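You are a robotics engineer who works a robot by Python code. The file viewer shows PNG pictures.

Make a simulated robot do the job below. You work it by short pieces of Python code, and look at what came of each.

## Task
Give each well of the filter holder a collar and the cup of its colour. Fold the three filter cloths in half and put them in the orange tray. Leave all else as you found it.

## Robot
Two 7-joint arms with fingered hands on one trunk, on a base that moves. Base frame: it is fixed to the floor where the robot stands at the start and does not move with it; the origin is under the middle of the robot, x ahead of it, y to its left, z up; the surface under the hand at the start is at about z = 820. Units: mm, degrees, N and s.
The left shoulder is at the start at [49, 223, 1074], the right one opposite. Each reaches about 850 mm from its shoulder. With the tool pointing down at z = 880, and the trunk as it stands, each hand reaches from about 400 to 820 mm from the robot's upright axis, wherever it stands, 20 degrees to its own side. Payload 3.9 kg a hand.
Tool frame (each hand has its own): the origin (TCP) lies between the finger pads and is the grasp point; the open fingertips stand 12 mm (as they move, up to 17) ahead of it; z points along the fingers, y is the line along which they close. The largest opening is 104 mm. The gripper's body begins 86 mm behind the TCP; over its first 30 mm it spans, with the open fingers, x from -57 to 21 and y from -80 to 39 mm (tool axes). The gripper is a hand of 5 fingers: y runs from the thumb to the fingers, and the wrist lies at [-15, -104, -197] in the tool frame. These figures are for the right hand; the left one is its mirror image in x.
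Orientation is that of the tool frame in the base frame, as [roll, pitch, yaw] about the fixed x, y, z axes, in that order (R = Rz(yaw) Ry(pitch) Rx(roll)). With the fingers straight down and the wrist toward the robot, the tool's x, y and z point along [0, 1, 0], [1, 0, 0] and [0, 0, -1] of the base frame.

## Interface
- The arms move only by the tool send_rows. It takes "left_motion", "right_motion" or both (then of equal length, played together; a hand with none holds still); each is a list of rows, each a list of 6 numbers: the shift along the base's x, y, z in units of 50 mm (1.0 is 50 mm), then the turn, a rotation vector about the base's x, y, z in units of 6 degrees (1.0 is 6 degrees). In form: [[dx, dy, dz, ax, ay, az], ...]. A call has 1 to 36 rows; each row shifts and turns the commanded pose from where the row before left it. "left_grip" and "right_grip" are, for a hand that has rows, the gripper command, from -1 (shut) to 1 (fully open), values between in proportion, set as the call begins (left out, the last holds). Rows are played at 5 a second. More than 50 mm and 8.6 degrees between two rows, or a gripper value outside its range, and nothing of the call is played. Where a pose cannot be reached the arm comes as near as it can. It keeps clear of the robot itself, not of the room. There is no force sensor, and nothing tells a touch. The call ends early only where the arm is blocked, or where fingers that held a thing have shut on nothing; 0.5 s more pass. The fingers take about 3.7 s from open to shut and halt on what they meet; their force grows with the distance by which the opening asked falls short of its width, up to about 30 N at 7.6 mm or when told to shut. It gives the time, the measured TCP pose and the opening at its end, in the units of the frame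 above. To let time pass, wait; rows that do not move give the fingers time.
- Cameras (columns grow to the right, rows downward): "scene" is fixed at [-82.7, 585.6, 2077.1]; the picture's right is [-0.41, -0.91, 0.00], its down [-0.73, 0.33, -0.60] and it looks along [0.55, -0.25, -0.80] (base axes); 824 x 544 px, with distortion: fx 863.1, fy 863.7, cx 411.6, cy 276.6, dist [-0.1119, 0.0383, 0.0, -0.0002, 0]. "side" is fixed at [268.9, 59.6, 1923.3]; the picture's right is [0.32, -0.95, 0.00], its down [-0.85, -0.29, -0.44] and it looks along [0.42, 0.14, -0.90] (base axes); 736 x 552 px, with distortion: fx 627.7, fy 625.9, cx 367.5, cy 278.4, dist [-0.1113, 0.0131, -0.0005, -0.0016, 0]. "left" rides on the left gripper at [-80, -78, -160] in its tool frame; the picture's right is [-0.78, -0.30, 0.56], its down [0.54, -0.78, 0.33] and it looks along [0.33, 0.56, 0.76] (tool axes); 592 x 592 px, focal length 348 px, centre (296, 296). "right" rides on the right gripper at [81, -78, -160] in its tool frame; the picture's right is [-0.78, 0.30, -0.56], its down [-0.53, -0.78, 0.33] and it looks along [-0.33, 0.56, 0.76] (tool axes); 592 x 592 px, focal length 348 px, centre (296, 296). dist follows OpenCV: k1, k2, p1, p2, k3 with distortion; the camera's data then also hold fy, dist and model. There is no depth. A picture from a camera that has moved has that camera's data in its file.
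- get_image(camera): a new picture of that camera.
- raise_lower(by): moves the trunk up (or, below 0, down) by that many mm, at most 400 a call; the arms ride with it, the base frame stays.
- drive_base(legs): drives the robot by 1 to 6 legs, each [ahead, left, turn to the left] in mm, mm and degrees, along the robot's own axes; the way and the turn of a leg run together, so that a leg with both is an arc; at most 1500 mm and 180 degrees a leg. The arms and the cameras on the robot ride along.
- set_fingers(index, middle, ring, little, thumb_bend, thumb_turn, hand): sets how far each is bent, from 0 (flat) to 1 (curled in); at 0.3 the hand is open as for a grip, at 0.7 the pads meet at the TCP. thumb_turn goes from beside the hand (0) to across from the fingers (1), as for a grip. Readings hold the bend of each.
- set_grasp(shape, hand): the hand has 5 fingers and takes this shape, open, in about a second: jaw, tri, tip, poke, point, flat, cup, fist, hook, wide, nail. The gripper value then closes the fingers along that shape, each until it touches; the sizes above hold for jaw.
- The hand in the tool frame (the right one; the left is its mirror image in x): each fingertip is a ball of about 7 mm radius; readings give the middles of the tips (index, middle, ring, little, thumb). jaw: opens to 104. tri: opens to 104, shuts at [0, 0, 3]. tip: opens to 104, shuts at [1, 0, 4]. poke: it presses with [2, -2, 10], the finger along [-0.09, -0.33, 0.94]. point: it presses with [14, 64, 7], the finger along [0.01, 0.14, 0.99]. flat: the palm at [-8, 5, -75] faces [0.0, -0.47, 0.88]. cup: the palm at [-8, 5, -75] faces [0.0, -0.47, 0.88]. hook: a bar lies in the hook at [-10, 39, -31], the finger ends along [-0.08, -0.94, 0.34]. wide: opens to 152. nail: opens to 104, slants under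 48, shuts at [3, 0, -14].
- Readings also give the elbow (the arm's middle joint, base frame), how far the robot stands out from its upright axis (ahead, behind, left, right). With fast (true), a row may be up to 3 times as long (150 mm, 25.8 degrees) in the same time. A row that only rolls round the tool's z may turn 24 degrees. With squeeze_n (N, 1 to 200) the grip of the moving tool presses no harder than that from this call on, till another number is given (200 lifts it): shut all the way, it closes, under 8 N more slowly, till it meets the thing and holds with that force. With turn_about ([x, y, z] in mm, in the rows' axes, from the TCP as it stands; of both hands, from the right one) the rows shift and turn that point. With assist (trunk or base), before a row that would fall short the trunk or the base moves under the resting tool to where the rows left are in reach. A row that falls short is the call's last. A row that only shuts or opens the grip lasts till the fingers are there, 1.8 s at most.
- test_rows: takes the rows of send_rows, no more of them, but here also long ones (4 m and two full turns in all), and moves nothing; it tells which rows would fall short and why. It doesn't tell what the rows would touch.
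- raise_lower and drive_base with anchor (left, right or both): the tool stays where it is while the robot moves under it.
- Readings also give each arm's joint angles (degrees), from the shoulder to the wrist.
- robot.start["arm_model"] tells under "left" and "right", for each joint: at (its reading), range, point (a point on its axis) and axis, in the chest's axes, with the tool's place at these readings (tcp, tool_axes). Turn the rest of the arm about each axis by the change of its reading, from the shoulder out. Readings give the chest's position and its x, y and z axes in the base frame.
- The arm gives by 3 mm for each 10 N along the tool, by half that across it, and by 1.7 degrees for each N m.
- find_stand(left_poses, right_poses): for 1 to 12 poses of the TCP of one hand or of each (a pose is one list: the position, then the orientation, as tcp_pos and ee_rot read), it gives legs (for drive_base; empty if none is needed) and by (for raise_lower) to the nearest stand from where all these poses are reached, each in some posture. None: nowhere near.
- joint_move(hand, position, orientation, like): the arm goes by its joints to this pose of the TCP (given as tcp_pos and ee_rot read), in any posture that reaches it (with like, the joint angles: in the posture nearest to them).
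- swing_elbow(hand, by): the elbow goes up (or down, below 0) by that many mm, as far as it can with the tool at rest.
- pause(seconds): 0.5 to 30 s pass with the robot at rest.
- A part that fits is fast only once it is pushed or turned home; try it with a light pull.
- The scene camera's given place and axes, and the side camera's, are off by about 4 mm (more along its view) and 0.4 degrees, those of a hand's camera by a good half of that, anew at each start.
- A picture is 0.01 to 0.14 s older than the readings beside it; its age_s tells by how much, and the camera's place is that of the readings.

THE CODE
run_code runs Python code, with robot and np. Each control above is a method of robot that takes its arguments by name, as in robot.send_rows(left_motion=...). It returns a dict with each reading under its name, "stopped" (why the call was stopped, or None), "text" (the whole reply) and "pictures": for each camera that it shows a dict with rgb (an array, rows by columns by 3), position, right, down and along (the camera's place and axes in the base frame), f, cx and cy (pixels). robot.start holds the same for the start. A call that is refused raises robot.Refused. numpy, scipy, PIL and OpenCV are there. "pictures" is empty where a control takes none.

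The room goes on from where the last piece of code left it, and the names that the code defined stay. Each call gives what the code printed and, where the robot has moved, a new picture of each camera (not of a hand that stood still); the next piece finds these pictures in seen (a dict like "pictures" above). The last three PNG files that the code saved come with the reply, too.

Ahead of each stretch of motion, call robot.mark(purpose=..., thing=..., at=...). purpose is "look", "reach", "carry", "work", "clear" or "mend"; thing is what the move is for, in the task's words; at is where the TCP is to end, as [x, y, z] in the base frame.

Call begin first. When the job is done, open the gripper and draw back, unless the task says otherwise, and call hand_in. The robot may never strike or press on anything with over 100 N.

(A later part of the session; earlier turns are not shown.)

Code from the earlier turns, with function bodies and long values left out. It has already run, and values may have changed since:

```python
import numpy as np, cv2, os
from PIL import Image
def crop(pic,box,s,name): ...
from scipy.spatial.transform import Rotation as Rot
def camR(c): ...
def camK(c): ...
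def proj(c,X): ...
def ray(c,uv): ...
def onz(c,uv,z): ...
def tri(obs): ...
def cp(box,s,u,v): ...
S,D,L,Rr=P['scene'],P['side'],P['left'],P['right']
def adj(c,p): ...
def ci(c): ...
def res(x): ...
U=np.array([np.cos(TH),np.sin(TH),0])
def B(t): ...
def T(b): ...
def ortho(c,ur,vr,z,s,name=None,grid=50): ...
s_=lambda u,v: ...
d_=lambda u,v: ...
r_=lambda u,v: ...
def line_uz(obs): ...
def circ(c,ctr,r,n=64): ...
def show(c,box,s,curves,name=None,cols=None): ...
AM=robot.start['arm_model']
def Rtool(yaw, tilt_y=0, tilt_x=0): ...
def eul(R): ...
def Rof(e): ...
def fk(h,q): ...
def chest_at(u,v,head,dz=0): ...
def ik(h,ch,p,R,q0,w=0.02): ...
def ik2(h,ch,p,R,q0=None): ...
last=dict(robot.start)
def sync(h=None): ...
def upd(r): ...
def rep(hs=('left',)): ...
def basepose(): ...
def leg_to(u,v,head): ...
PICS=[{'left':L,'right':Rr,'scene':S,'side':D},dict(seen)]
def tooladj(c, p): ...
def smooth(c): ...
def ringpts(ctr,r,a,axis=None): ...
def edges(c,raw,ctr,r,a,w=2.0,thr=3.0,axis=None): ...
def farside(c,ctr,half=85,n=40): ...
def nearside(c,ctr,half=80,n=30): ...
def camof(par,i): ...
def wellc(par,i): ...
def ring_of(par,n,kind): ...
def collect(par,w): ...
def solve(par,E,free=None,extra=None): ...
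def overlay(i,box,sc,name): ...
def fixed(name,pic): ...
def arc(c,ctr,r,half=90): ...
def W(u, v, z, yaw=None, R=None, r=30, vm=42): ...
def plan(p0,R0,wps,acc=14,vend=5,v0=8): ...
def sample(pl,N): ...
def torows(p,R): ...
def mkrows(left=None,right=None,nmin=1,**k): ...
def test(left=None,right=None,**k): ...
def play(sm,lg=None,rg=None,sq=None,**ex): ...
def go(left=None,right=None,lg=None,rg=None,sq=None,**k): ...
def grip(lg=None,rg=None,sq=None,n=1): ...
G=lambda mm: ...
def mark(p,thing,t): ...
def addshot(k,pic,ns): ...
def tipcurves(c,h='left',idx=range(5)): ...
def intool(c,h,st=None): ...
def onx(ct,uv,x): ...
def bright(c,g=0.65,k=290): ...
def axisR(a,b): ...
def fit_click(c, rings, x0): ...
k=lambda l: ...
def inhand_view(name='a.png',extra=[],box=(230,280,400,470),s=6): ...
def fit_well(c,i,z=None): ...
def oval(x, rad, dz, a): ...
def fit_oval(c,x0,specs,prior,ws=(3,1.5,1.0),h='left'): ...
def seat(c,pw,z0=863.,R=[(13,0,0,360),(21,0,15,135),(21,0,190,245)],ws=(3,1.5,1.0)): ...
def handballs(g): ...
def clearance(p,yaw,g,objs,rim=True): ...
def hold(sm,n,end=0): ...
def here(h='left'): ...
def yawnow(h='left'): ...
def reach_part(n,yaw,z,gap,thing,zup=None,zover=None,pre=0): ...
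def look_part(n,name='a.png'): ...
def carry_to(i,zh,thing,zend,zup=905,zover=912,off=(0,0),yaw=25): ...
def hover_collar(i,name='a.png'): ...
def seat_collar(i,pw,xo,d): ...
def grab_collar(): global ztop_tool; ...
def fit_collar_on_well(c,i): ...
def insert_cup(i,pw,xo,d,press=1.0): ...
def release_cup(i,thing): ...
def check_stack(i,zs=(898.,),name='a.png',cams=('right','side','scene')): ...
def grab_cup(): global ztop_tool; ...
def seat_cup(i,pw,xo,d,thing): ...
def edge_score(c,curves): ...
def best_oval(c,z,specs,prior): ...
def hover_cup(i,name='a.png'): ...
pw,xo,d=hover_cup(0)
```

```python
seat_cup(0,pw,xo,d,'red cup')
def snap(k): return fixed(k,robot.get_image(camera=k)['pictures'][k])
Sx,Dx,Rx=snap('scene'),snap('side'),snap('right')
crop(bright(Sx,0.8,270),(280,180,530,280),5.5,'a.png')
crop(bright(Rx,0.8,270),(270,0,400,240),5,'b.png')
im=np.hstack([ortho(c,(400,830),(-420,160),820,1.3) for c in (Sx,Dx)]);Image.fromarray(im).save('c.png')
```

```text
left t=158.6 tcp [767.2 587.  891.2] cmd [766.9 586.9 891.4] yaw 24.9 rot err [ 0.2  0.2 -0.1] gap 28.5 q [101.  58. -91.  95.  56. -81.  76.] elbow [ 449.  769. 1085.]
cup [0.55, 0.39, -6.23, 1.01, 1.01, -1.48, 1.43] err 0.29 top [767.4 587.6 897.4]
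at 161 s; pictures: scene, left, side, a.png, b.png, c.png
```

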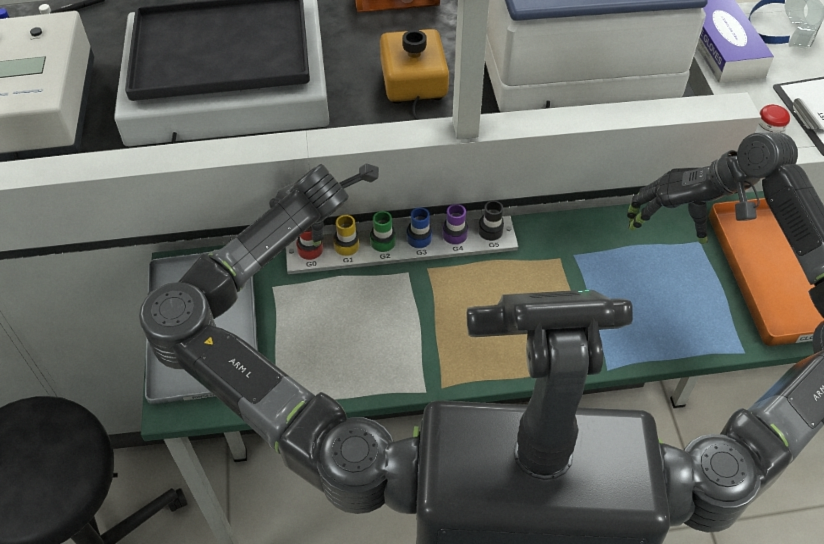

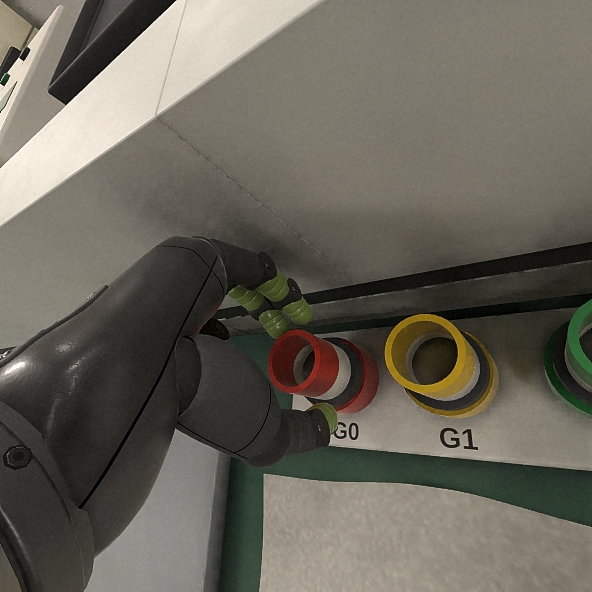

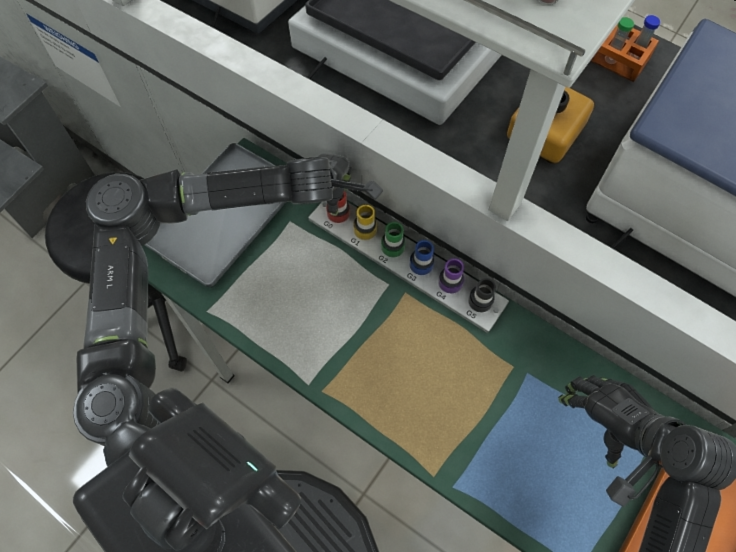

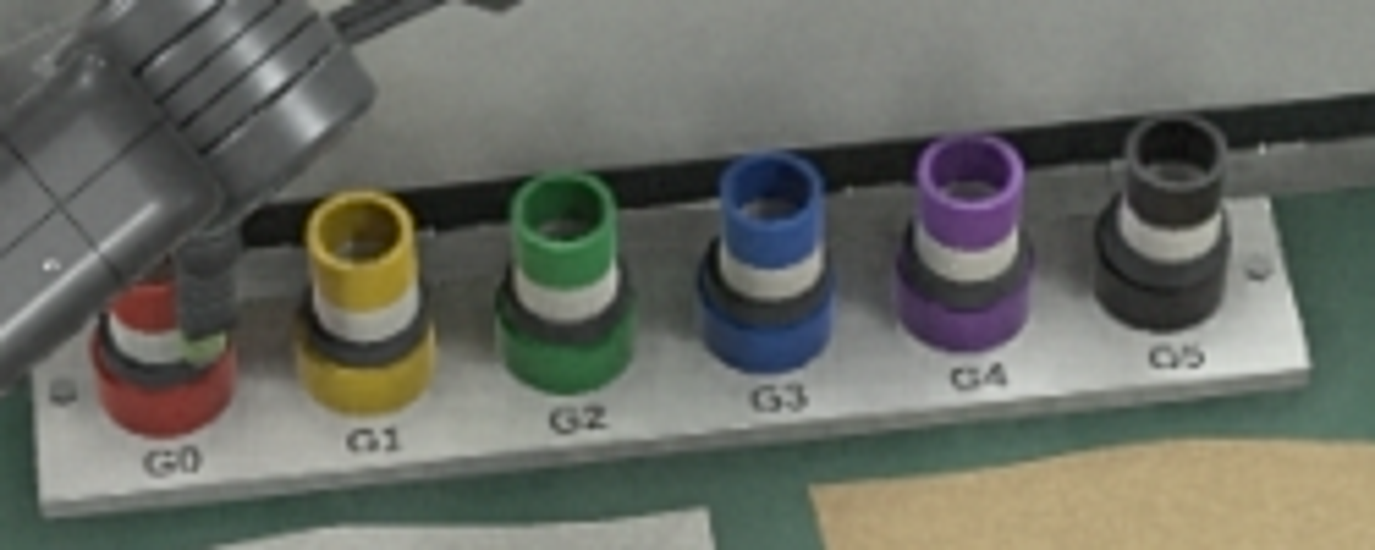

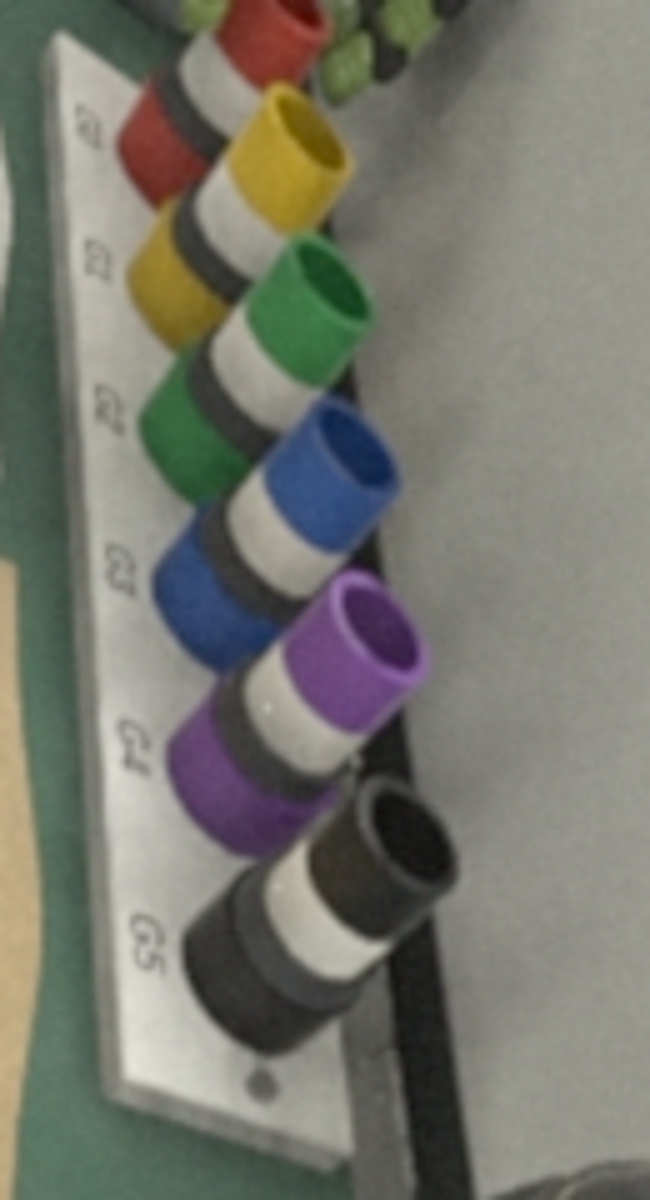

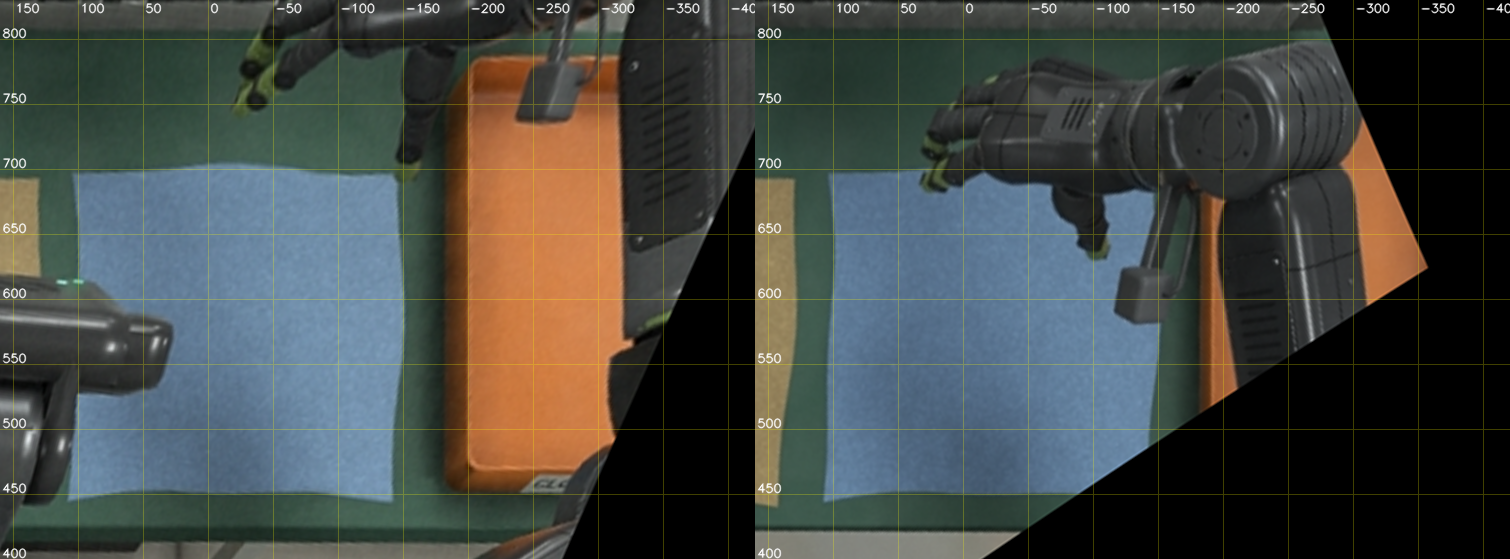

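```python
Sp=fixed('scene',PICS[1]['scene'])
crop(bright(Sp,0.9,265),(690,180,824,360),6,'a.png')
def Rhand(h,tilt=0,dyaw=0):
    # pinch across the bench's length; tilt>0 leans the top of the hand to the robot's right
    return Rot.from_rotvec(np.radians(tilt)*U).as_matrix()@Rtool((-90 if h=='left' else 90)+dyaw)
print(T(Rhand('left',30)@[0,0,-1]))
def margin(h,q):
    lo,hi=np.array(AM[h]['range']).T;return np.minimum(q-lo,hi-q).min()
qL=np.array([90,60,-80,80,110,-70,-50.]);qR=np.array([80,70,-70,110,120,-70,-50.])
for ub,hd,dv in [(120,-12,0),(120,-12,-80),(120,-12,80),(120,-25,40),(120,-25,120),(80,-25,80),(120,-35,120),(140,-35,200)]:
    ch=chest_at(ub,dv,hd);out=[]
    for z,tilt in [(831,0),(990,0),(840,30)]:
        for h,u,q0 in(('left',665,qL),('right',485,qR)):
            q,e=ik2(h,ch,B([u,0,z]),Rhand(h,tilt),q0);out.append('%s %s e%.0f'%(h[0],q.round(0),e))
    print((ub,hd,dv));[print('    ',out[i],'  ',out[i+1]) for i in(0,2,4)]
```

```text
[ 0.  -0.5  0.9]
(120, -12, 0)
     l [ 87.  42. -83.  89. 103. -59. -37.] e0    r [ 83.  21. -82. 109.  88. -61. -18.] e0
     l [103.  40. -78.  86. 112. -74. -31.] e0    r [104.  20. -76. 106. 109. -68. -15.] e0
     l [ 98.  25. -93.  79.  94. -81. -24.] e0    r [ 67.  33. -75. 110. 110. -42. -49.] e0
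(120, -12, -80)
     l [ 86.  53. -81.  92. 108. -62. -46.] e0    r [ 84.   8. -84. 101.  84. -60. -11.] e0
     l [102.  50. -76.  89. 115. -78. -38.] e0    r [107.   7. -79.  98. 106. -64.  -9.] e0
     l [ 98.  37. -92.  87.  93. -82. -28.] e0    r [ 69.  21. -78. 106.  98. -37. -37.] e0
(120, -12, 80)
     l [ 89.  30. -84.  82. 100. -57. -31.] e0    r [ 82.  34. -80. 113.  95. -62. -28.] e0
     l [105.  28. -80.  79. 110. -71. -27.] e0    r [102.  33. -74. 110. 114. -72. -23.] e0
     l [ 99.  11. -94.  66.  95. -81. -23.] e0    r [ 65.  44. -70. 110. 121. -49. -62.] e0
(120, -25, 40)
     l [ 86.  56. -83. 100.  99. -55. -27.] e0    r [ 85.  12. -84. 100.  97. -63. -32.] e0
     l [103.  54. -77.  97. 109. -72. -22.] e0    r [104.  10. -76.  97. 115. -71. -28.] e0
     l [ 98.  39. -92.  89.  92. -81. -15.] e0    r [ 69.  22. -74.  98. 117. -53. -60.] e0
(120, -25, 120)
     l [ 88.  44. -84.  92.  95. -54. -21.] e0    r [ 84.  23. -82. 101. 102. -66. -42.] e0
     l [104.  42. -79.  89. 105. -69. -17.] e0    r [102.  21. -74.  98. 118. -76. -36.] e0
     l [ 99.  25. -93.  76.  93. -80. -14.] e0    r [ 68.  30. -70.  96. 125. -61. -69.] e0
(80, -25, 80)
     l [ 88.  47. -83.  86. 102. -57. -32.] e0    r [ 86.  13. -83.  91. 103. -66. -43.] e0
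     l [104.  45. -79.  83. 109. -73. -26.] e0    r [103.  12. -76.  88. 117. -76. -38.] e0
     l [ 98.  29. -93.  72.  94. -81. -22.] e0    r [ 70.  21. -71.  87. 123. -61. -68.] e0
(120, -35, 120)
     l [ 86.  60. -82. 102.  93. -53. -16.] e0    r [ 86.  10. -83.  92. 105. -69. -49.] e0
     l [103.  58. -77.  99. 104. -71. -12.] e0    r [102.   8. -75.  89. 119. -78. -43.] e0
     l [ 97.  41. -91.  88.  91. -81.  -8.] e0    r [ 70.  16. -72.  86. 125. -67. -72.] e0
(140, -35, 200)
     l [ 86.  47. -82.  97.  86. -53.  -7.] e0    r [ 85.  21. -81.  94. 108. -73. -57.] e0
     l [105.  45. -80.  94.  99. -68.  -5.] e0    r [101.  19. -73.  91. 122. -84. -49.] e0
     l [ 99.  27. -93.  77.  92. -80.  -5.] e0    r [ 70.  25. -69.  84. 129. -75. -78.] e0
at 161 s; pictures: a.png
```

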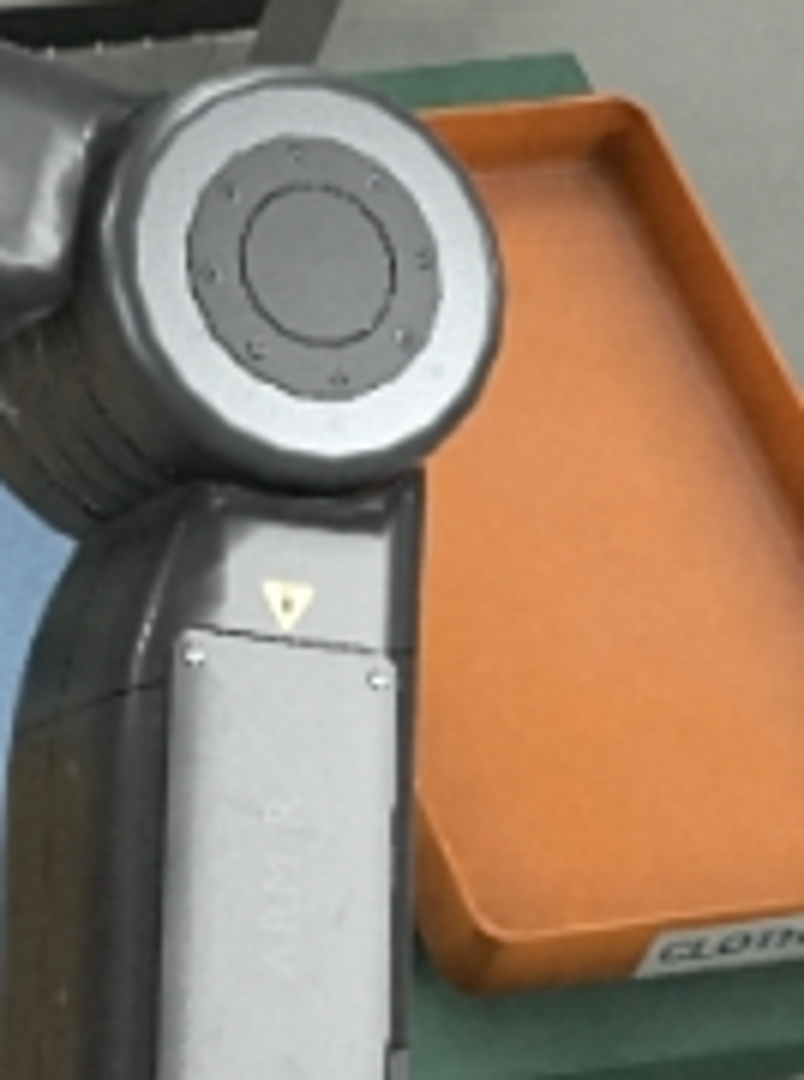

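```python
q=lambda u,v:cp((690,180),6,u,v)
D0=fixed('side',D);S0=fixed('scene',S)
print('left rim',line_uz.__name__)
for z in (846,849,852):
    print(z,'far',T(onz(Sp,q(520,102),z)),'right',T(onz(Sp,q(720,240),z)),T(onz(Sp,q(795,390),z)),'near',T(onz(Sp,q(600,927),z)),'left',T(onz(Sp,q(440,845),z)),'| side: far',T(onz(D0,cp((436,332),4,1110,452),z)),'left',T(onz(D0,cp((436,332),4,905,592),z)))
print('floor edge far',T(onz(Sp,q(520,165),823)),'right',T(onz(Sp,q(720,385),823)),'outer near',T(onz(Sp,q(560,985),820)),'outer left',T(onz(Sp,q(430,940),820)))
R1=fixed('right',Rr);L1=fixed('left',L)
print('leg feet',T(onz(R1,(222,536),0)),T(onz(L1,(388,370),0)),T(onz(S0,(678,405),0)),T(onz(S0,(708,503),0)))
def cloth_outline(c,vr,ur=(430,722),s=3,z=821):
    im=ortho(c,ur,vr,z,s,grid=0).astype(float);im=cv2.GaussianBlur(im,(0,0),2)
    m=((im[...,1]-im[...,0]<8)&(im.sum(2)>280))|((im[...,2]-im[...,1]>10)&(im[...,2]>110))
    n,lab,st_,cen=cv2.connectedComponentsWithStats(m.astype(np.uint8));k=1+np.argmax(st_[1:,4]);m=lab==k
    out=[]
    for u in (458,470,485,520,575,630,665,680,690):
        row=np.where(m[int((ur[1]-u)*s)])[0]
        if len(row): a,b=vr[1]-row[0]/s,vr[1]-row[-1]/s;out.append((u,round(a,1),round(b,1),round((a+b)/2,1)))
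    mid=np.mean([o[3] for o in out]);col=np.where(m[:,int((vr[1]-mid)*s)])[0]
    return out,(ur[1]-col[0]/s,ur[1]-col[-1]/s)
Dw=snap('side')
for n,c,vr in [('white',S0,(402,685)),('white',D0,(402,685)),('tan',fixed('side',PICS[1]['side']) if False else R1,(112,402)),('tan',Dw,(112,402)),('blue',fixed('scene',PICS[1]['scene']),(-170,120)),('blue',fixed('side',PICS[1]['side']),(-170,120))]:
    o,e=cloth_outline(c,vr);print(n,[tuple(float(t) for t in x) for x in o],e)
```

```text
left rim line_uz
846 far [ 764.8 -322.9  846. ] right [ 699.4 -365.6  846. ] [ 637.2 -364.   846. ] near [ 454.9 -220.8  846. ] left [ 489.  -184.1  846. ] | side: far [ 760.3 -238.5  846. ] left [ 652.5 -185.1  846. ]
849 far [ 762.3 -320.9  849. ] right [ 697.1 -363.4  849. ] [ 635.  -361.8  849. ] near [ 453.1 -218.9  849. ] left [ 487.2 -182.4  849. ] | side: far [ 758.8 -237.4  849. ] left [ 651.3 -184.3  849. ]
852 far [ 759.9 -318.8  852. ] right [ 694.8 -361.2  852. ] [ 632.9 -359.7  852. ] near [ 451.4 -217.1  852. ] left [ 485.3 -180.6  852. ] | side: far [ 757.4 -236.4  852. ] left [ 650.2 -183.4  852. ]
floor edge far [ 757.1 -327.9  823. ] right [ 659.1 -356.8  823. ] outer near [ 452.2 -216.7  820. ] outer left [ 472.8 -183.6  820. ]
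leg feet [ 459.1 -328.9    0. ] [466.4 856.2   0. ] [ 763.3 -336.5    0. ] [ 477.7 -326.3    0. ]
white [(458.0, 665.0, 420.0, 542.5), (470.0, 664.3, 419.7, 542.0), (485.0, 664.0, 420.0, 542.0), (520.0, 663.3, 416.3, 539.8), (575.0, 661.7, 411.0, 536.3), (630.0, 658.3, 412.7, 535.5), (665.0, 658.3, 414.7, 536.5), (680.0, 660.0, 415.3, 537.7), (690.0, 662.3, 415.7, 539.0)] (np.float64(706.0), np.float64(453.0))
white [(458.0, 664.3, 419.7, 542.0), (470.0, 663.7, 419.7, 541.7), (485.0, 662.7, 419.3, 541.0), (520.0, 662.7, 416.7, 539.7), (575.0, 661.0, 410.3, 535.7), (630.0, 657.3, 412.3, 534.8), (665.0, 658.0, 414.3, 536.2), (680.0, 659.3, 415.3, 537.3), (690.0, 660.7, 415.0, 537.8)] (np.float64(706.0), np.float64(454.0))
tan [(458.0, 391.3, 142.3, 266.8), (470.0, 389.7, 141.7, 265.7), (485.0, 388.0, 140.7, 264.3), (520.0, 386.7, 136.7, 261.7), (575.0, 384.0, 129.0, 256.5), (630.0, 378.7, 129.3, 254.0), (665.0, 378.0, 130.0, 254.0), (680.0, 378.7, 130.0, 254.3), (690.0, 379.3, 130.0, 254.7)] (np.float64(705.6666666666666), np.float64(449.6666666666667))
tan [(458.0, 390.7, 142.3, 266.5), (470.0, 389.0, 141.7, 265.3), (485.0, 387.7, 141.0, 264.3), (520.0, 386.3, 136.3, 261.3), (575.0, 383.3, 128.7, 256.0), (630.0, 377.3, 129.7, 253.5), (665.0, 376.3, 130.3, 253.3), (680.0, 377.0, 130.7, 253.8), (690.0, 378.0, 130.3, 254.2)] (np.float64(705.0), np.float64(451.0))
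blue [(458.0, 106.7, -40.3, 33.2), (470.0, 105.7, -45.3, 30.2), (485.0, 105.3, -51.0, 27.2), (520.0, 105.3, -64.7, 20.3), (575.0, 33.0, -89.3, -28.2), (630.0, 99.3, -125.3, -13.0), (665.0, 100.7, -108.7, -4.0), (680.0, 102.7, -107.3, -2.3), (690.0, 103.7, -108.3, -2.3)] (np.float64(702.0), np.float64(451.0))
blue [(485.0, -124.3, -140.0, -132.2), (520.0, -122.7, -144.7, -133.7), (575.0, -71.3, -150.7, -111.0), (630.0, 88.7, -149.0, -30.2), (665.0, 100.7, -146.3, -22.8), (680.0, 101.7, -145.7, -22.0), (690.0, 103.0, -146.0, -21.5)] (np.float64(699.3333333333334), np.float64(577.3333333333334))
at 161 s; pictures: none, as the robot has not moved
```

```python
sync()
CL={'white':((668,536.5),(485,541.5)),'tan':((668,253.8),(485,264.3)),'blue':((665,-22.8),(483,-18.0))}
def cyaw(n):
    f,nr=np.array(CL[n]);return np.degrees(np.arctan2(f[1]-nr[1],f[0]-nr[0]))
f,nr=CL['white'];dy=cyaw('white');h=here()
lw=[W(h[0],h[1],935,25,vm=30,r=18),W(705,555,938,-15,r=30),W(*f,905,R=Rhand('left',0,dy),r=20),W(*f,860,vm=20)]
rw=[W(*nr,925,R=Rhand('right',0,dy),r=35),W(*nr,860,vm=20)]
test(left=lw,right=rw)
test(left=lw+[W(*f,828),W(*f,990)],right=rw+[W(*nr,828),W(*nr,990)]);
```

```text
26 rows: every row is in reach
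left fingertips at the last pose, as now bent (base frame): [[778.0, 293.0, 856.0], [795.0, 287.0, 856.0], [822.0, 317.0, 915.0], [833.0, 314.0, 921.0], [805.0, 348.0, 856.0]]
right fingertips at the last pose, as now bent (base frame): [[634.0, 433.0, 857.0], [650.0, 428.0, 856.0], [666.0, 423.0, 860.0], [680.0, 416.0, 879.0], [603.0, 320.0, 858.0]]
35 rows: every row is in reach
left fingertips at the last pose, as now bent (base frame): [[777.0, 292.0, 986.0], [794.0, 287.0, 986.0], [822.0, 317.0, 1045.0], [833.0, 314.0, 1051.0], [805.0, 347.0, 986.0]]
right fingertips at the last pose, as now bent (base frame): [[634.0, 433.0, 987.0], [651.0, 429.0, 986.0], [667.0, 424.0, 990.0], [680.0, 417.0, 1009.0], [603.0, 321.0, 988.0]]
at 161 s; pictures: scene, side
```

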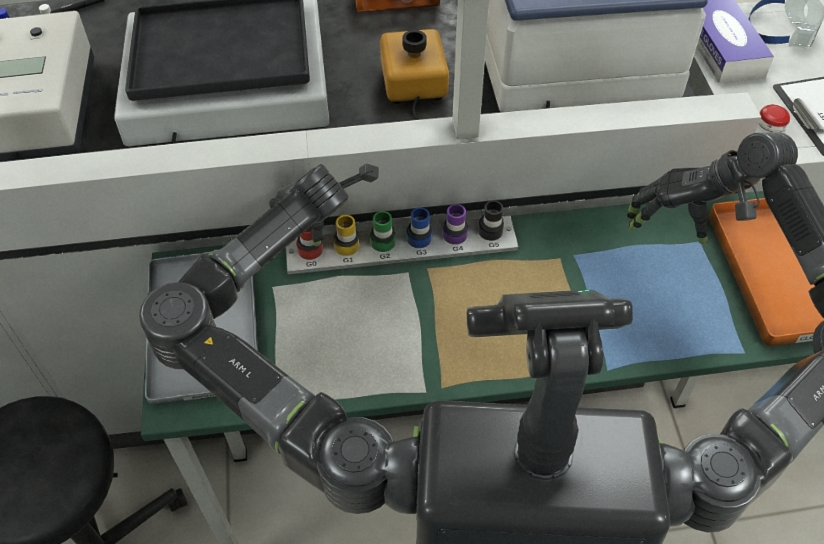

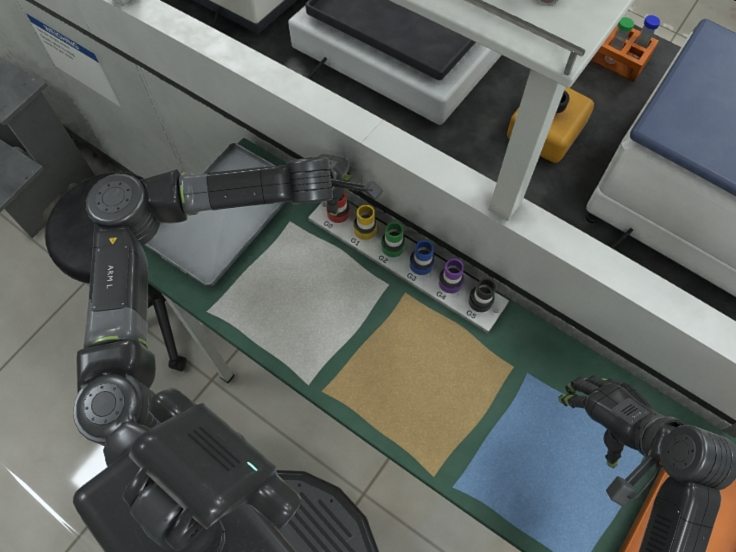

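```python
mark('reach','white filter cloth',[*nr,830])
upd(robot.set_grasp(shape='tri',hand='right'));sync()
go(left=lw,right=rw,rg=G(46));rep(('left','right'));print(last['left_fingertips'],last['right_fingertips'],last['chest position'])
```

```text
left t=167.6 tcp [668.2 537.2 859.8] cmd [668.  536.5 860. ] yaw -91.5 rot err [-0.2  0.4  0.1] gap 46.6 q [ 92.  64. -84.  87. 120. -71. -63.] elbow [ 423.  793. 1059.]
right t=167.6 tcp [484.4 541.5 859.7] cmd [485.  541.5 860. ] yaw 88.5 rot err [0.1 0.1 0.1] gap 46.1 q [ 97. -13. -92.  84.  92. -51.  -4.] elbow [ 450.  135. 1070.]
[[-8.6, 29.9, 3.9], [8.7, 30.7, 2.5], [24.9, -7.0, -56.3], [36.4, -8.6, -61.2], [0.3, -30.7, 2.8]] [[9.4, 30.7, 4.4], [-8.6, 29.7, 3.7], [-24.7, -6.8, -55.2], [-36.5, -8.6, -62.1], [0.4, -30.8, 2.8]] [222.6, 281.8, 1078.6]
at 168 s; pictures: scene, right, left, side
```

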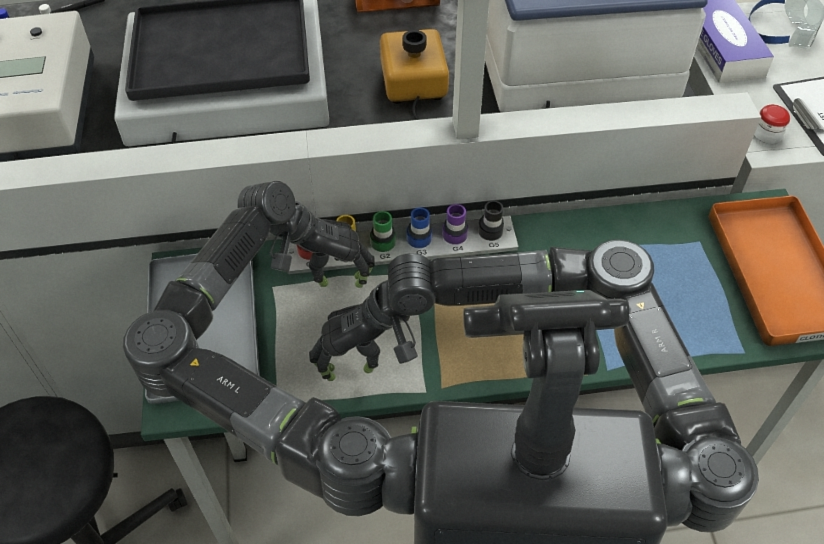

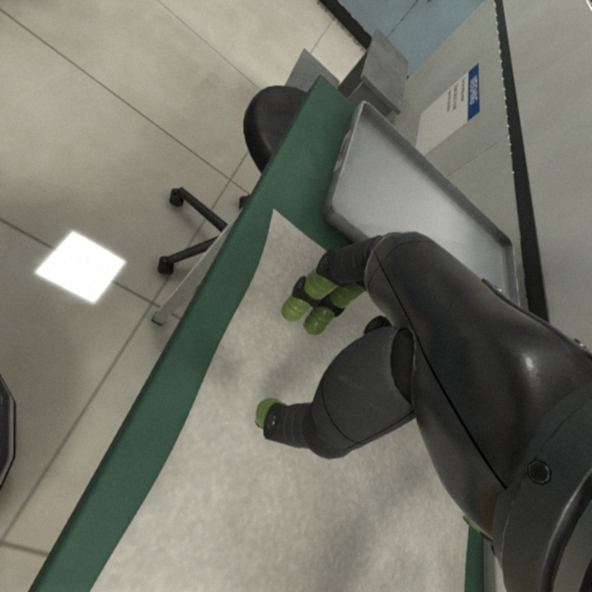

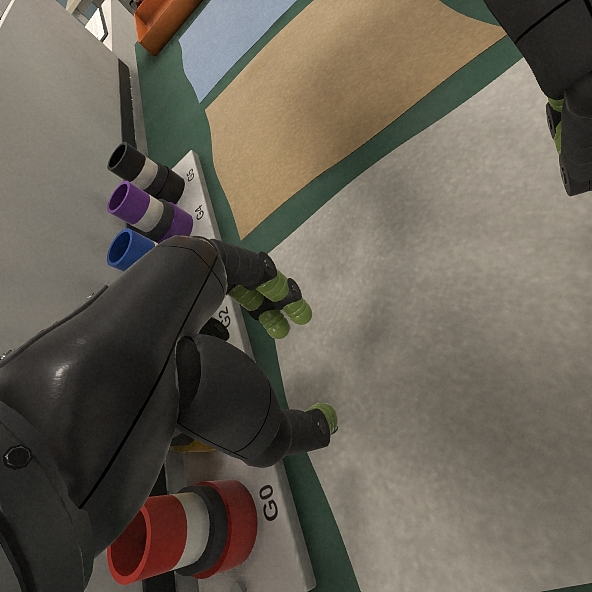

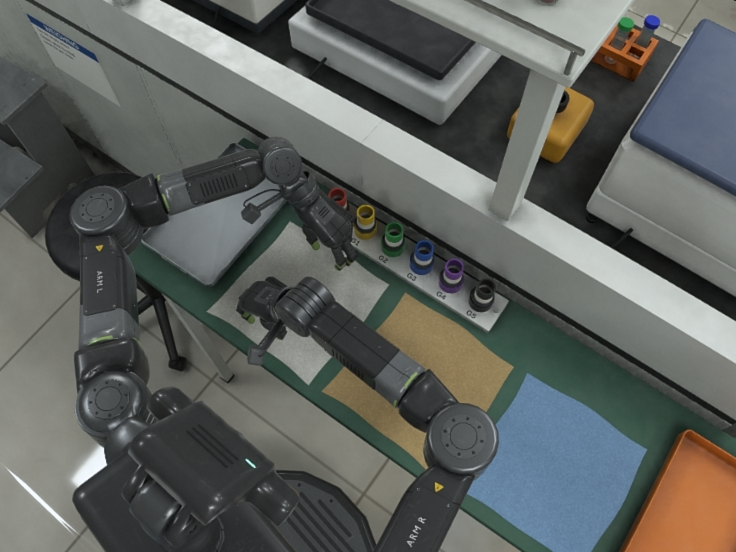

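```python
sync()
go(left=[W(*f,838,vm=14,r=2),W(*f,830.5,vm=4)],right=[W(*nr,838,vm=14,r=2),W(*nr,830.5,vm=4)],lg=G(42),rg=G(42),vend=2.5);rep(('left','right'));print(last['left_fingertips'],last['right_fingertips'])
```

```text
left t=168.6 tcp [667.7 536.2 832. ] cmd [668.  536.5 830.5] yaw -91.6 rot err [-0.  -0.1 -0.1] gap 42.2 q [ 89.  64. -85.  87. 120. -68. -65.] elbow [ 423.  791. 1050.]
right t=168.6 tcp [485.2 541.3 832.3] cmd [485.  541.5 830.5] yaw 88.4 rot err [ 0.1  0.1 -0.1] gap 42.4 q [ 92. -13. -92.  83.  87. -51.  -5.] elbow [ 448.  135. 1041.]
[[-8.8, 26.9, 4.2], [9.1, 27.6, 4.2], [24.9, -7.0, -56.3], [35.9, -8.2, -61.4], [-0.5, -29.0, 2.8]] [[9.1, 28.2, 4.0], [-9.3, 27.0, 3.7], [-25.3, -7.4, -56.2], [-37.0, -7.9, -62.2], [0.1, -29.4, 3.2]]
at 169 s; pictures: scene, right, left, side
```

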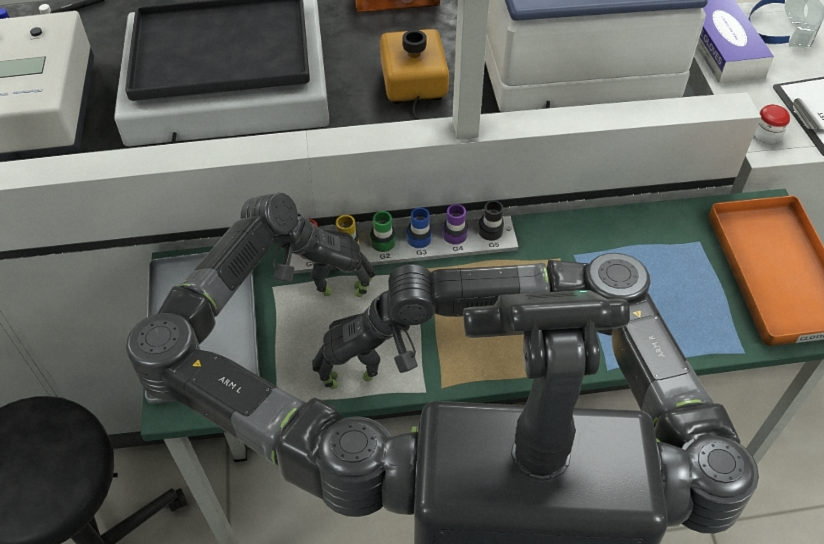

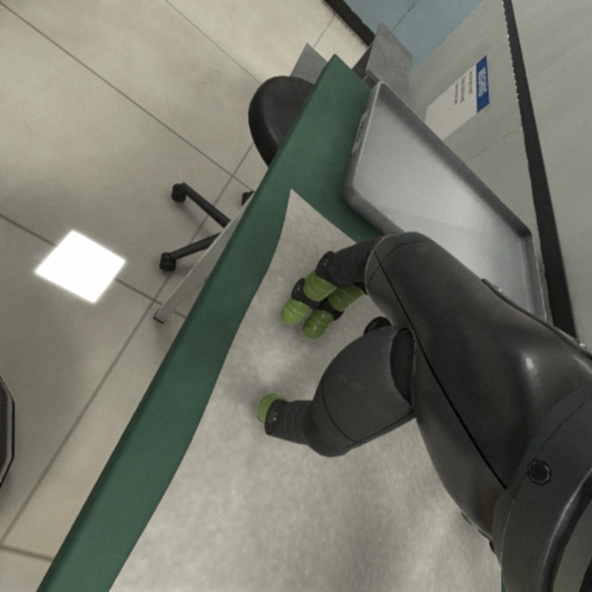

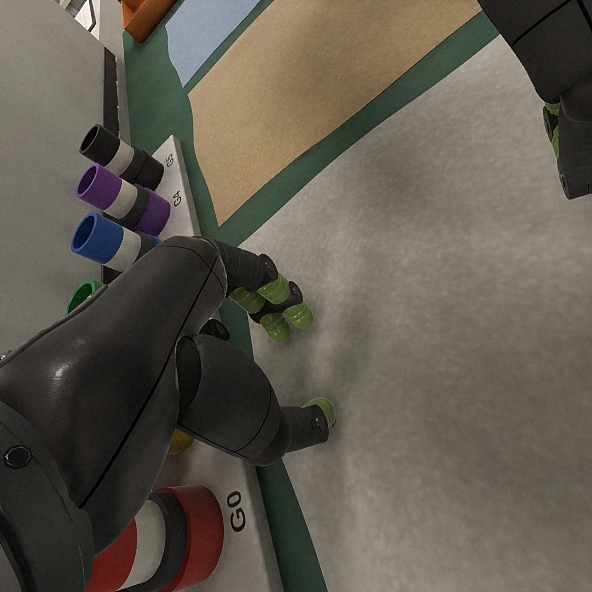

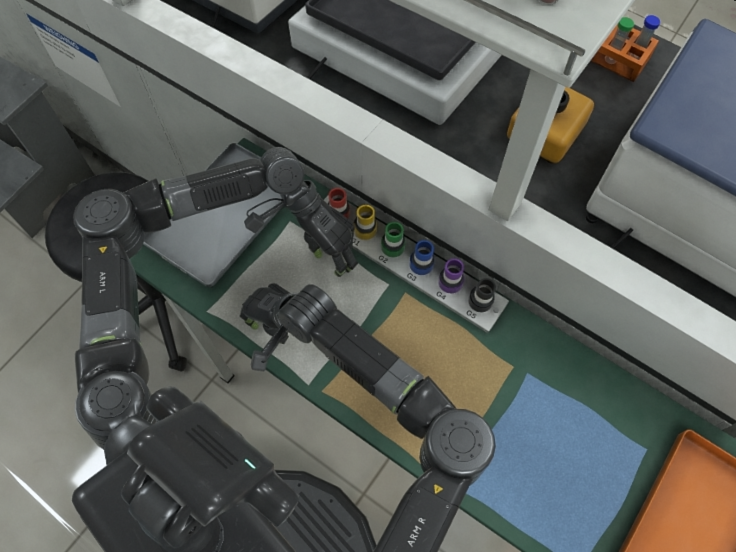

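```python
mark('work','white filter cloth',[*nr,831])
grip(lg=-1,rg=-1,sq=7);rep(('left','right'));print(last['left_fingertips'],last['right_fingertips'])
crop(bright(snap('left'),0.8,270),(200,220,420,480),4,'a.png');crop(bright(snap('right'),0.8,270),(170,220,390,480),4,'b.png')
```

```text
STOPPED: stopped in row 1 (right hand): the held thing left the tool; the commanded pose is now the measured one
time: 172.2
left_tcp_pos: [795.3, 316.7, 832.8]
left_ee_rot: [179.6, 0.3, -18.5]
left_finger_gap: 0.0
left_shape: tri
left_bend: [0.71, 0.71, 1.0, 1.0, 0.7, 1.0]
left_fingertips: [[-8.7, -1.2, 3.4], [8.3, 1.6, 4.9], [24.3, -7.1, -61.9], [35.7, -7.0, -68.7], [-0.1, -5.8, 3.6]]
left_joint angles: [88.8, 63.9, -84.9, 86.9, 119.5, -68.4, -64.8]
left_elbow: [637.0, 633.0, 1050.0]
right_tcp_pos: [621.9, 375.3, 832.7]
right_ee_rot: [179.9, -0.2, 161.5]
right_finger_gap: 0.0
right_shape: tri
right_bend: [0.71, 0.72, 0.98, 0.99, 0.7, 1.0]
right_fingertips: [[7.9, -0.7, 3.0], [-9.4, -1.5, 2.9], [-23.7, -7.9, -59.8], [-35.4, -7.7, -65.9], [0.1, -9.5, 2.5]]
right_joint angles: [92.0, -12.8, -92.1, 83.2, 87.3, -51.4, -4.7]
right_elbow: [468.0, -3.0, 1041.0]
left joints allow a turn about the tool's z of: [120.0, -210.0]
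right joints allow a turn about the tool's z of: [70.0, -40.0]
trunk travel left (down, up): [-196.0, 195.0]
robot x, y, heading: [210.5, 286.2, -28.4]
stands out: [560.0, 420.0, 580.0, 290.0]
chest position: [222.4, 281.8, 1078.9]
chest axes: [[0.8715, -0.4704, -0.1384], [0.4747, 0.8802, -0.0026], [0.1231, -0.0634, 0.9904]]
stopped in row 1 (right hand): the held thing left the tool; the commanded pose is now the measured one
Traceback (most recent call last):
  File "code64", line 3, in <module>
    grip(lg=-1,rg=-1,sq=7);rep(('left','right'));print(last['left_fingertips'],last['right_fingertips'])
    ~~~~^^^^^^^^^^^^^^^^^^
  File "code15", line 54, in grip
    return play(sm,lg,rg,sq)
  File "code15", line 49, in play
    print(r['text']); sync(); raise RuntimeError('stopped')
                              ^^^^^^^^^^^^^^^^^^^^^^^^^^^^^
RuntimeError: stopped
at 172 s; pictures: scene, right, left, side
```

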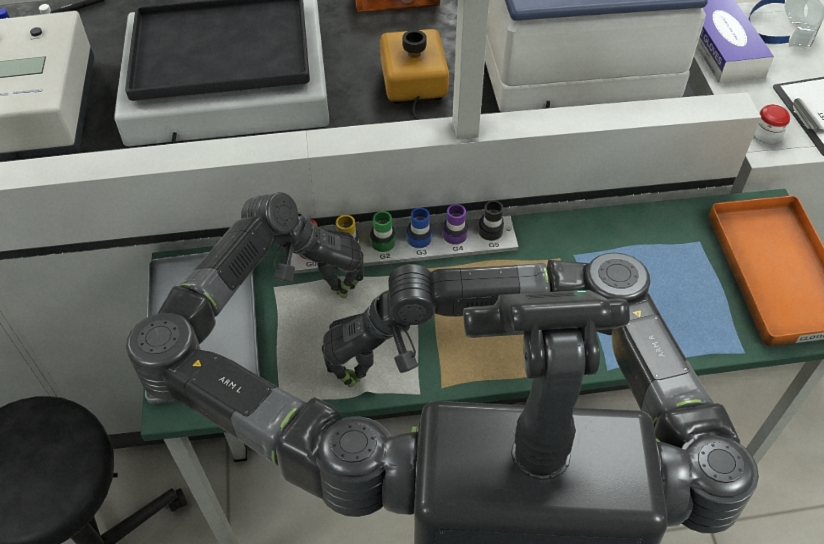

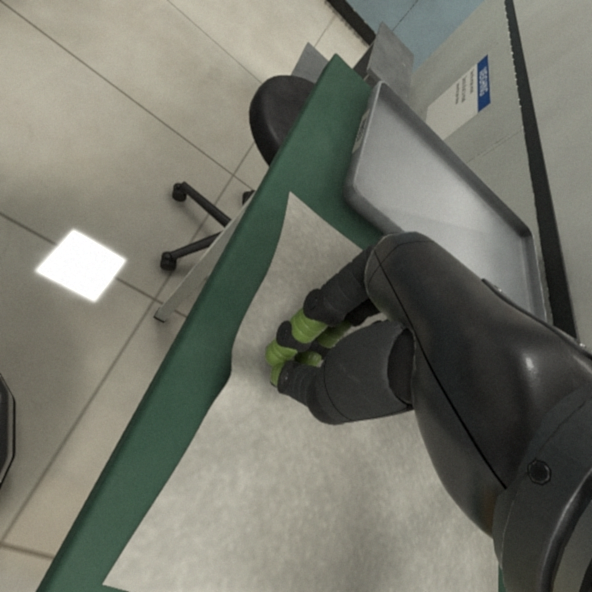

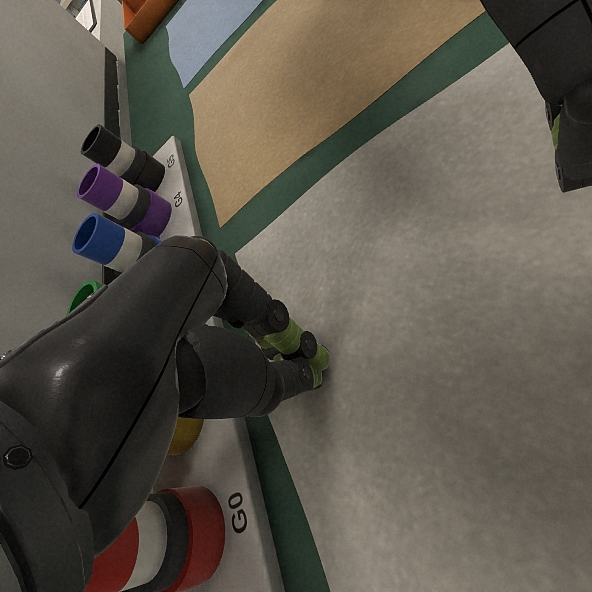

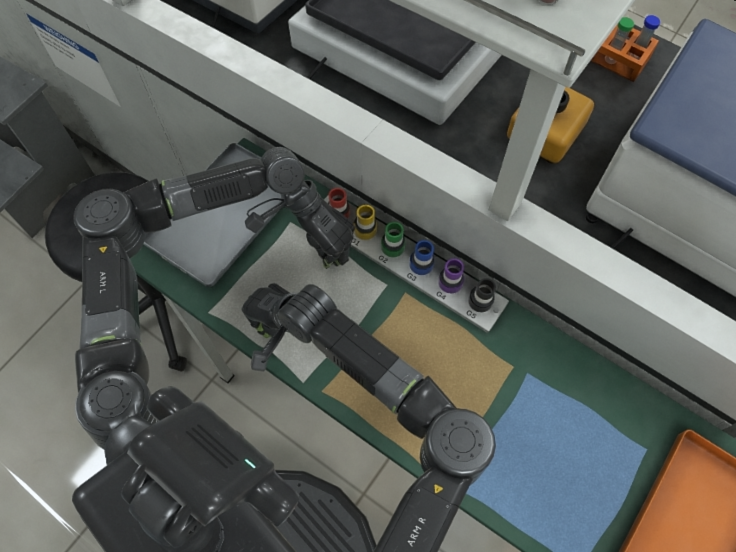

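```python
crop(bright(snap('left'),0.8,270),(220,260,400,460),5.5,'a.png');crop(bright(snap('right'),0.8,270),(190,260,370,460),5.5,'b.png')
im=np.hstack([ortho(c,(420,730),(380,700),821,2.2) for c in (snap('scene'),snap('side'))]);Image.fromarray(im).save('c.png')
```

```text
at 172 s; pictures: a.png, b.png, c.png
```

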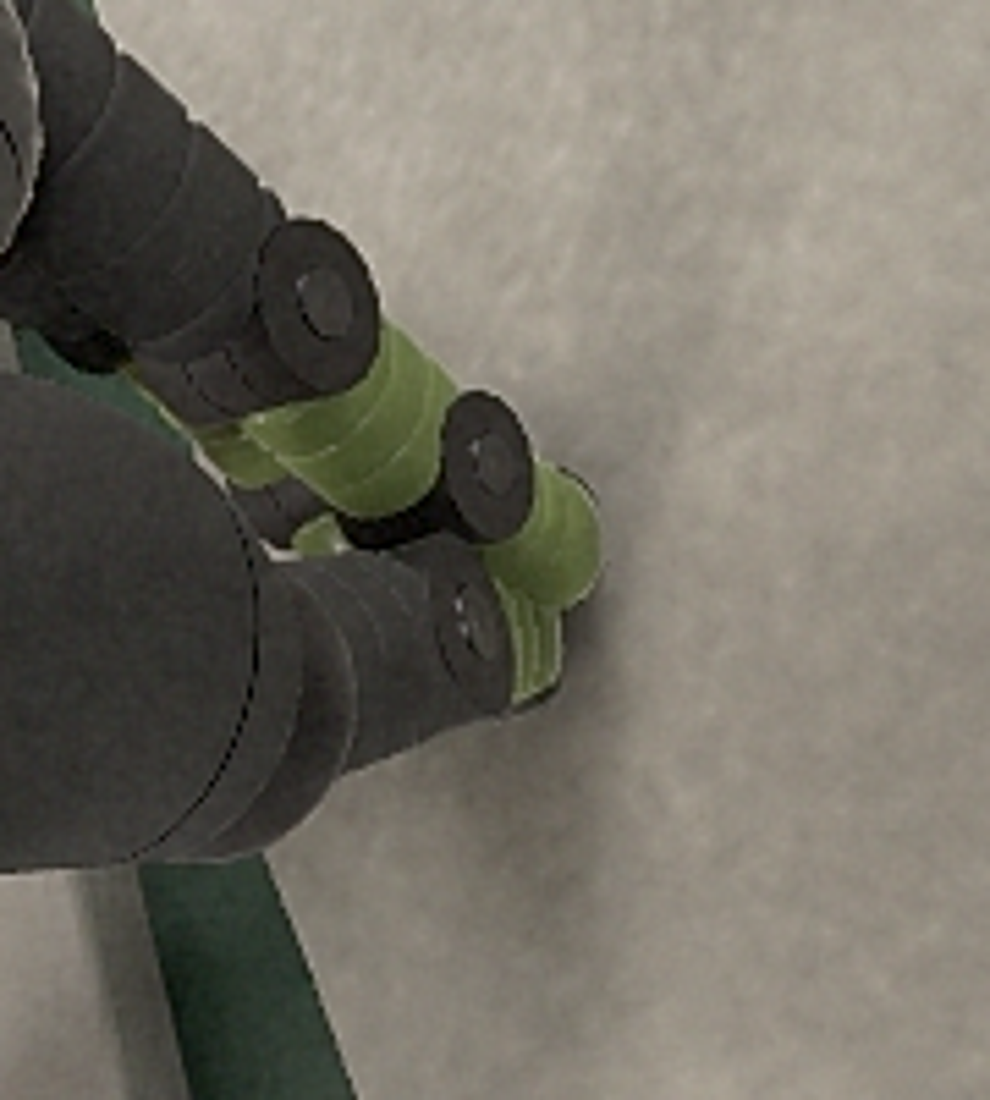

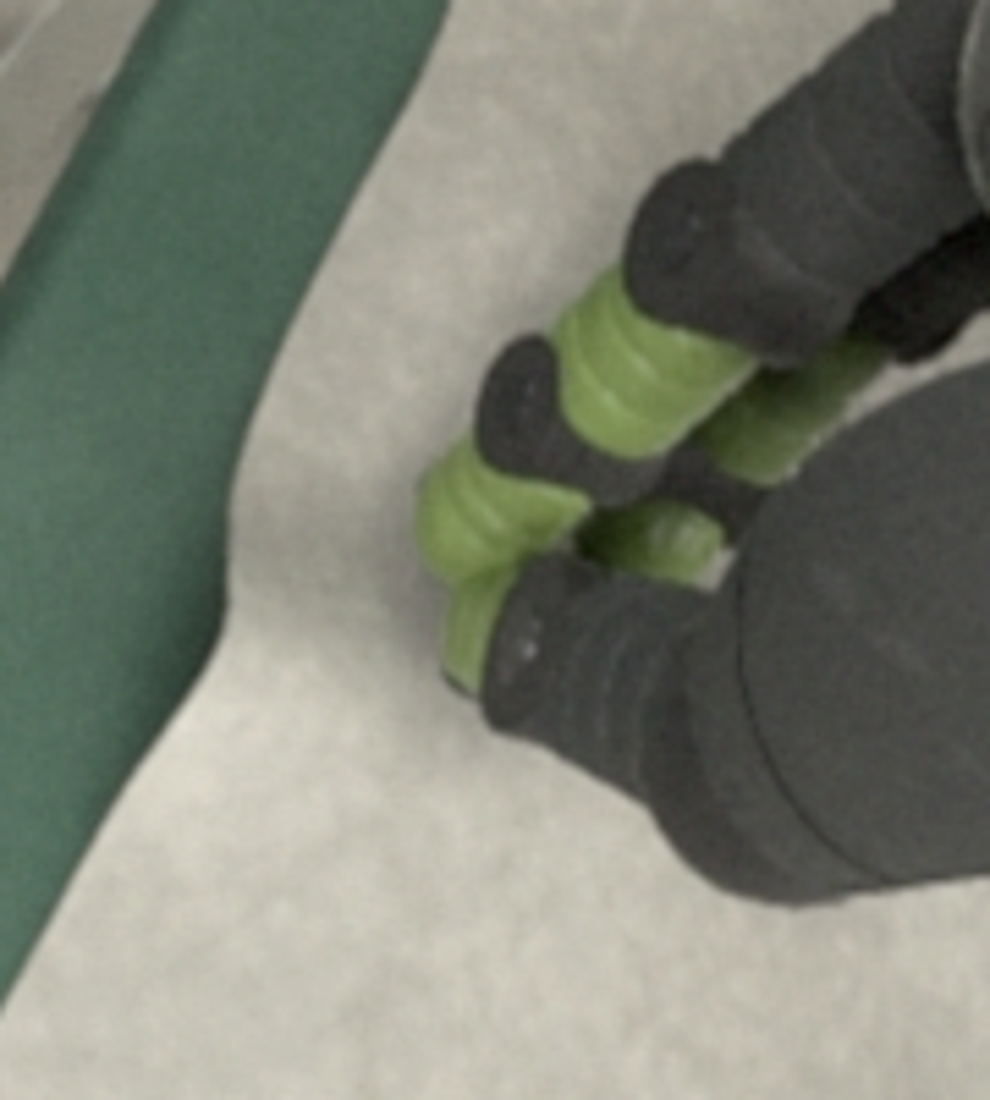

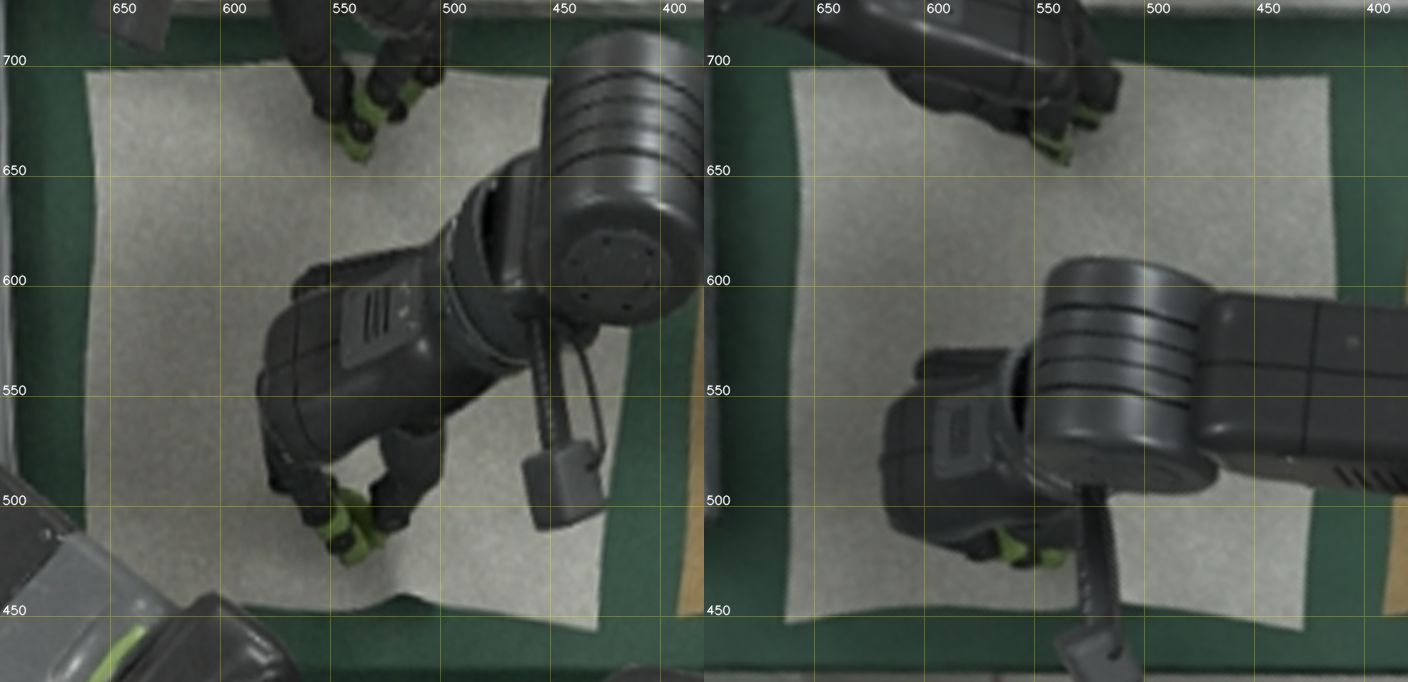

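```python
mark('mend','white filter cloth',[*nr,848])
sync()
go(left=[W(*f,848,vm=8)],right=[W(*nr,848,vm=8)]);rep(('left','right'))
```

```text
left t=174.0 tcp [668.1 535.5 847.4] cmd [668.  536.5 848. ] yaw -91.6 rot err [ 0.1 -0.  -0.1] gap 0.0 q [ 90.  64. -84.  87. 120. -70. -64.] elbow [ 424.  793. 1054.]
right t=174.0 tcp [485.3 541.1 848.2] cmd [485.  541.5 848. ] yaw 88.4 rot err [-0.  -0.  -0.1] gap 0.0 q [ 93. -13. -90.  83.  88. -53.  -4.] elbow [ 448.  134. 1049.]
at 174 s; pictures: scene, right, left, side
```

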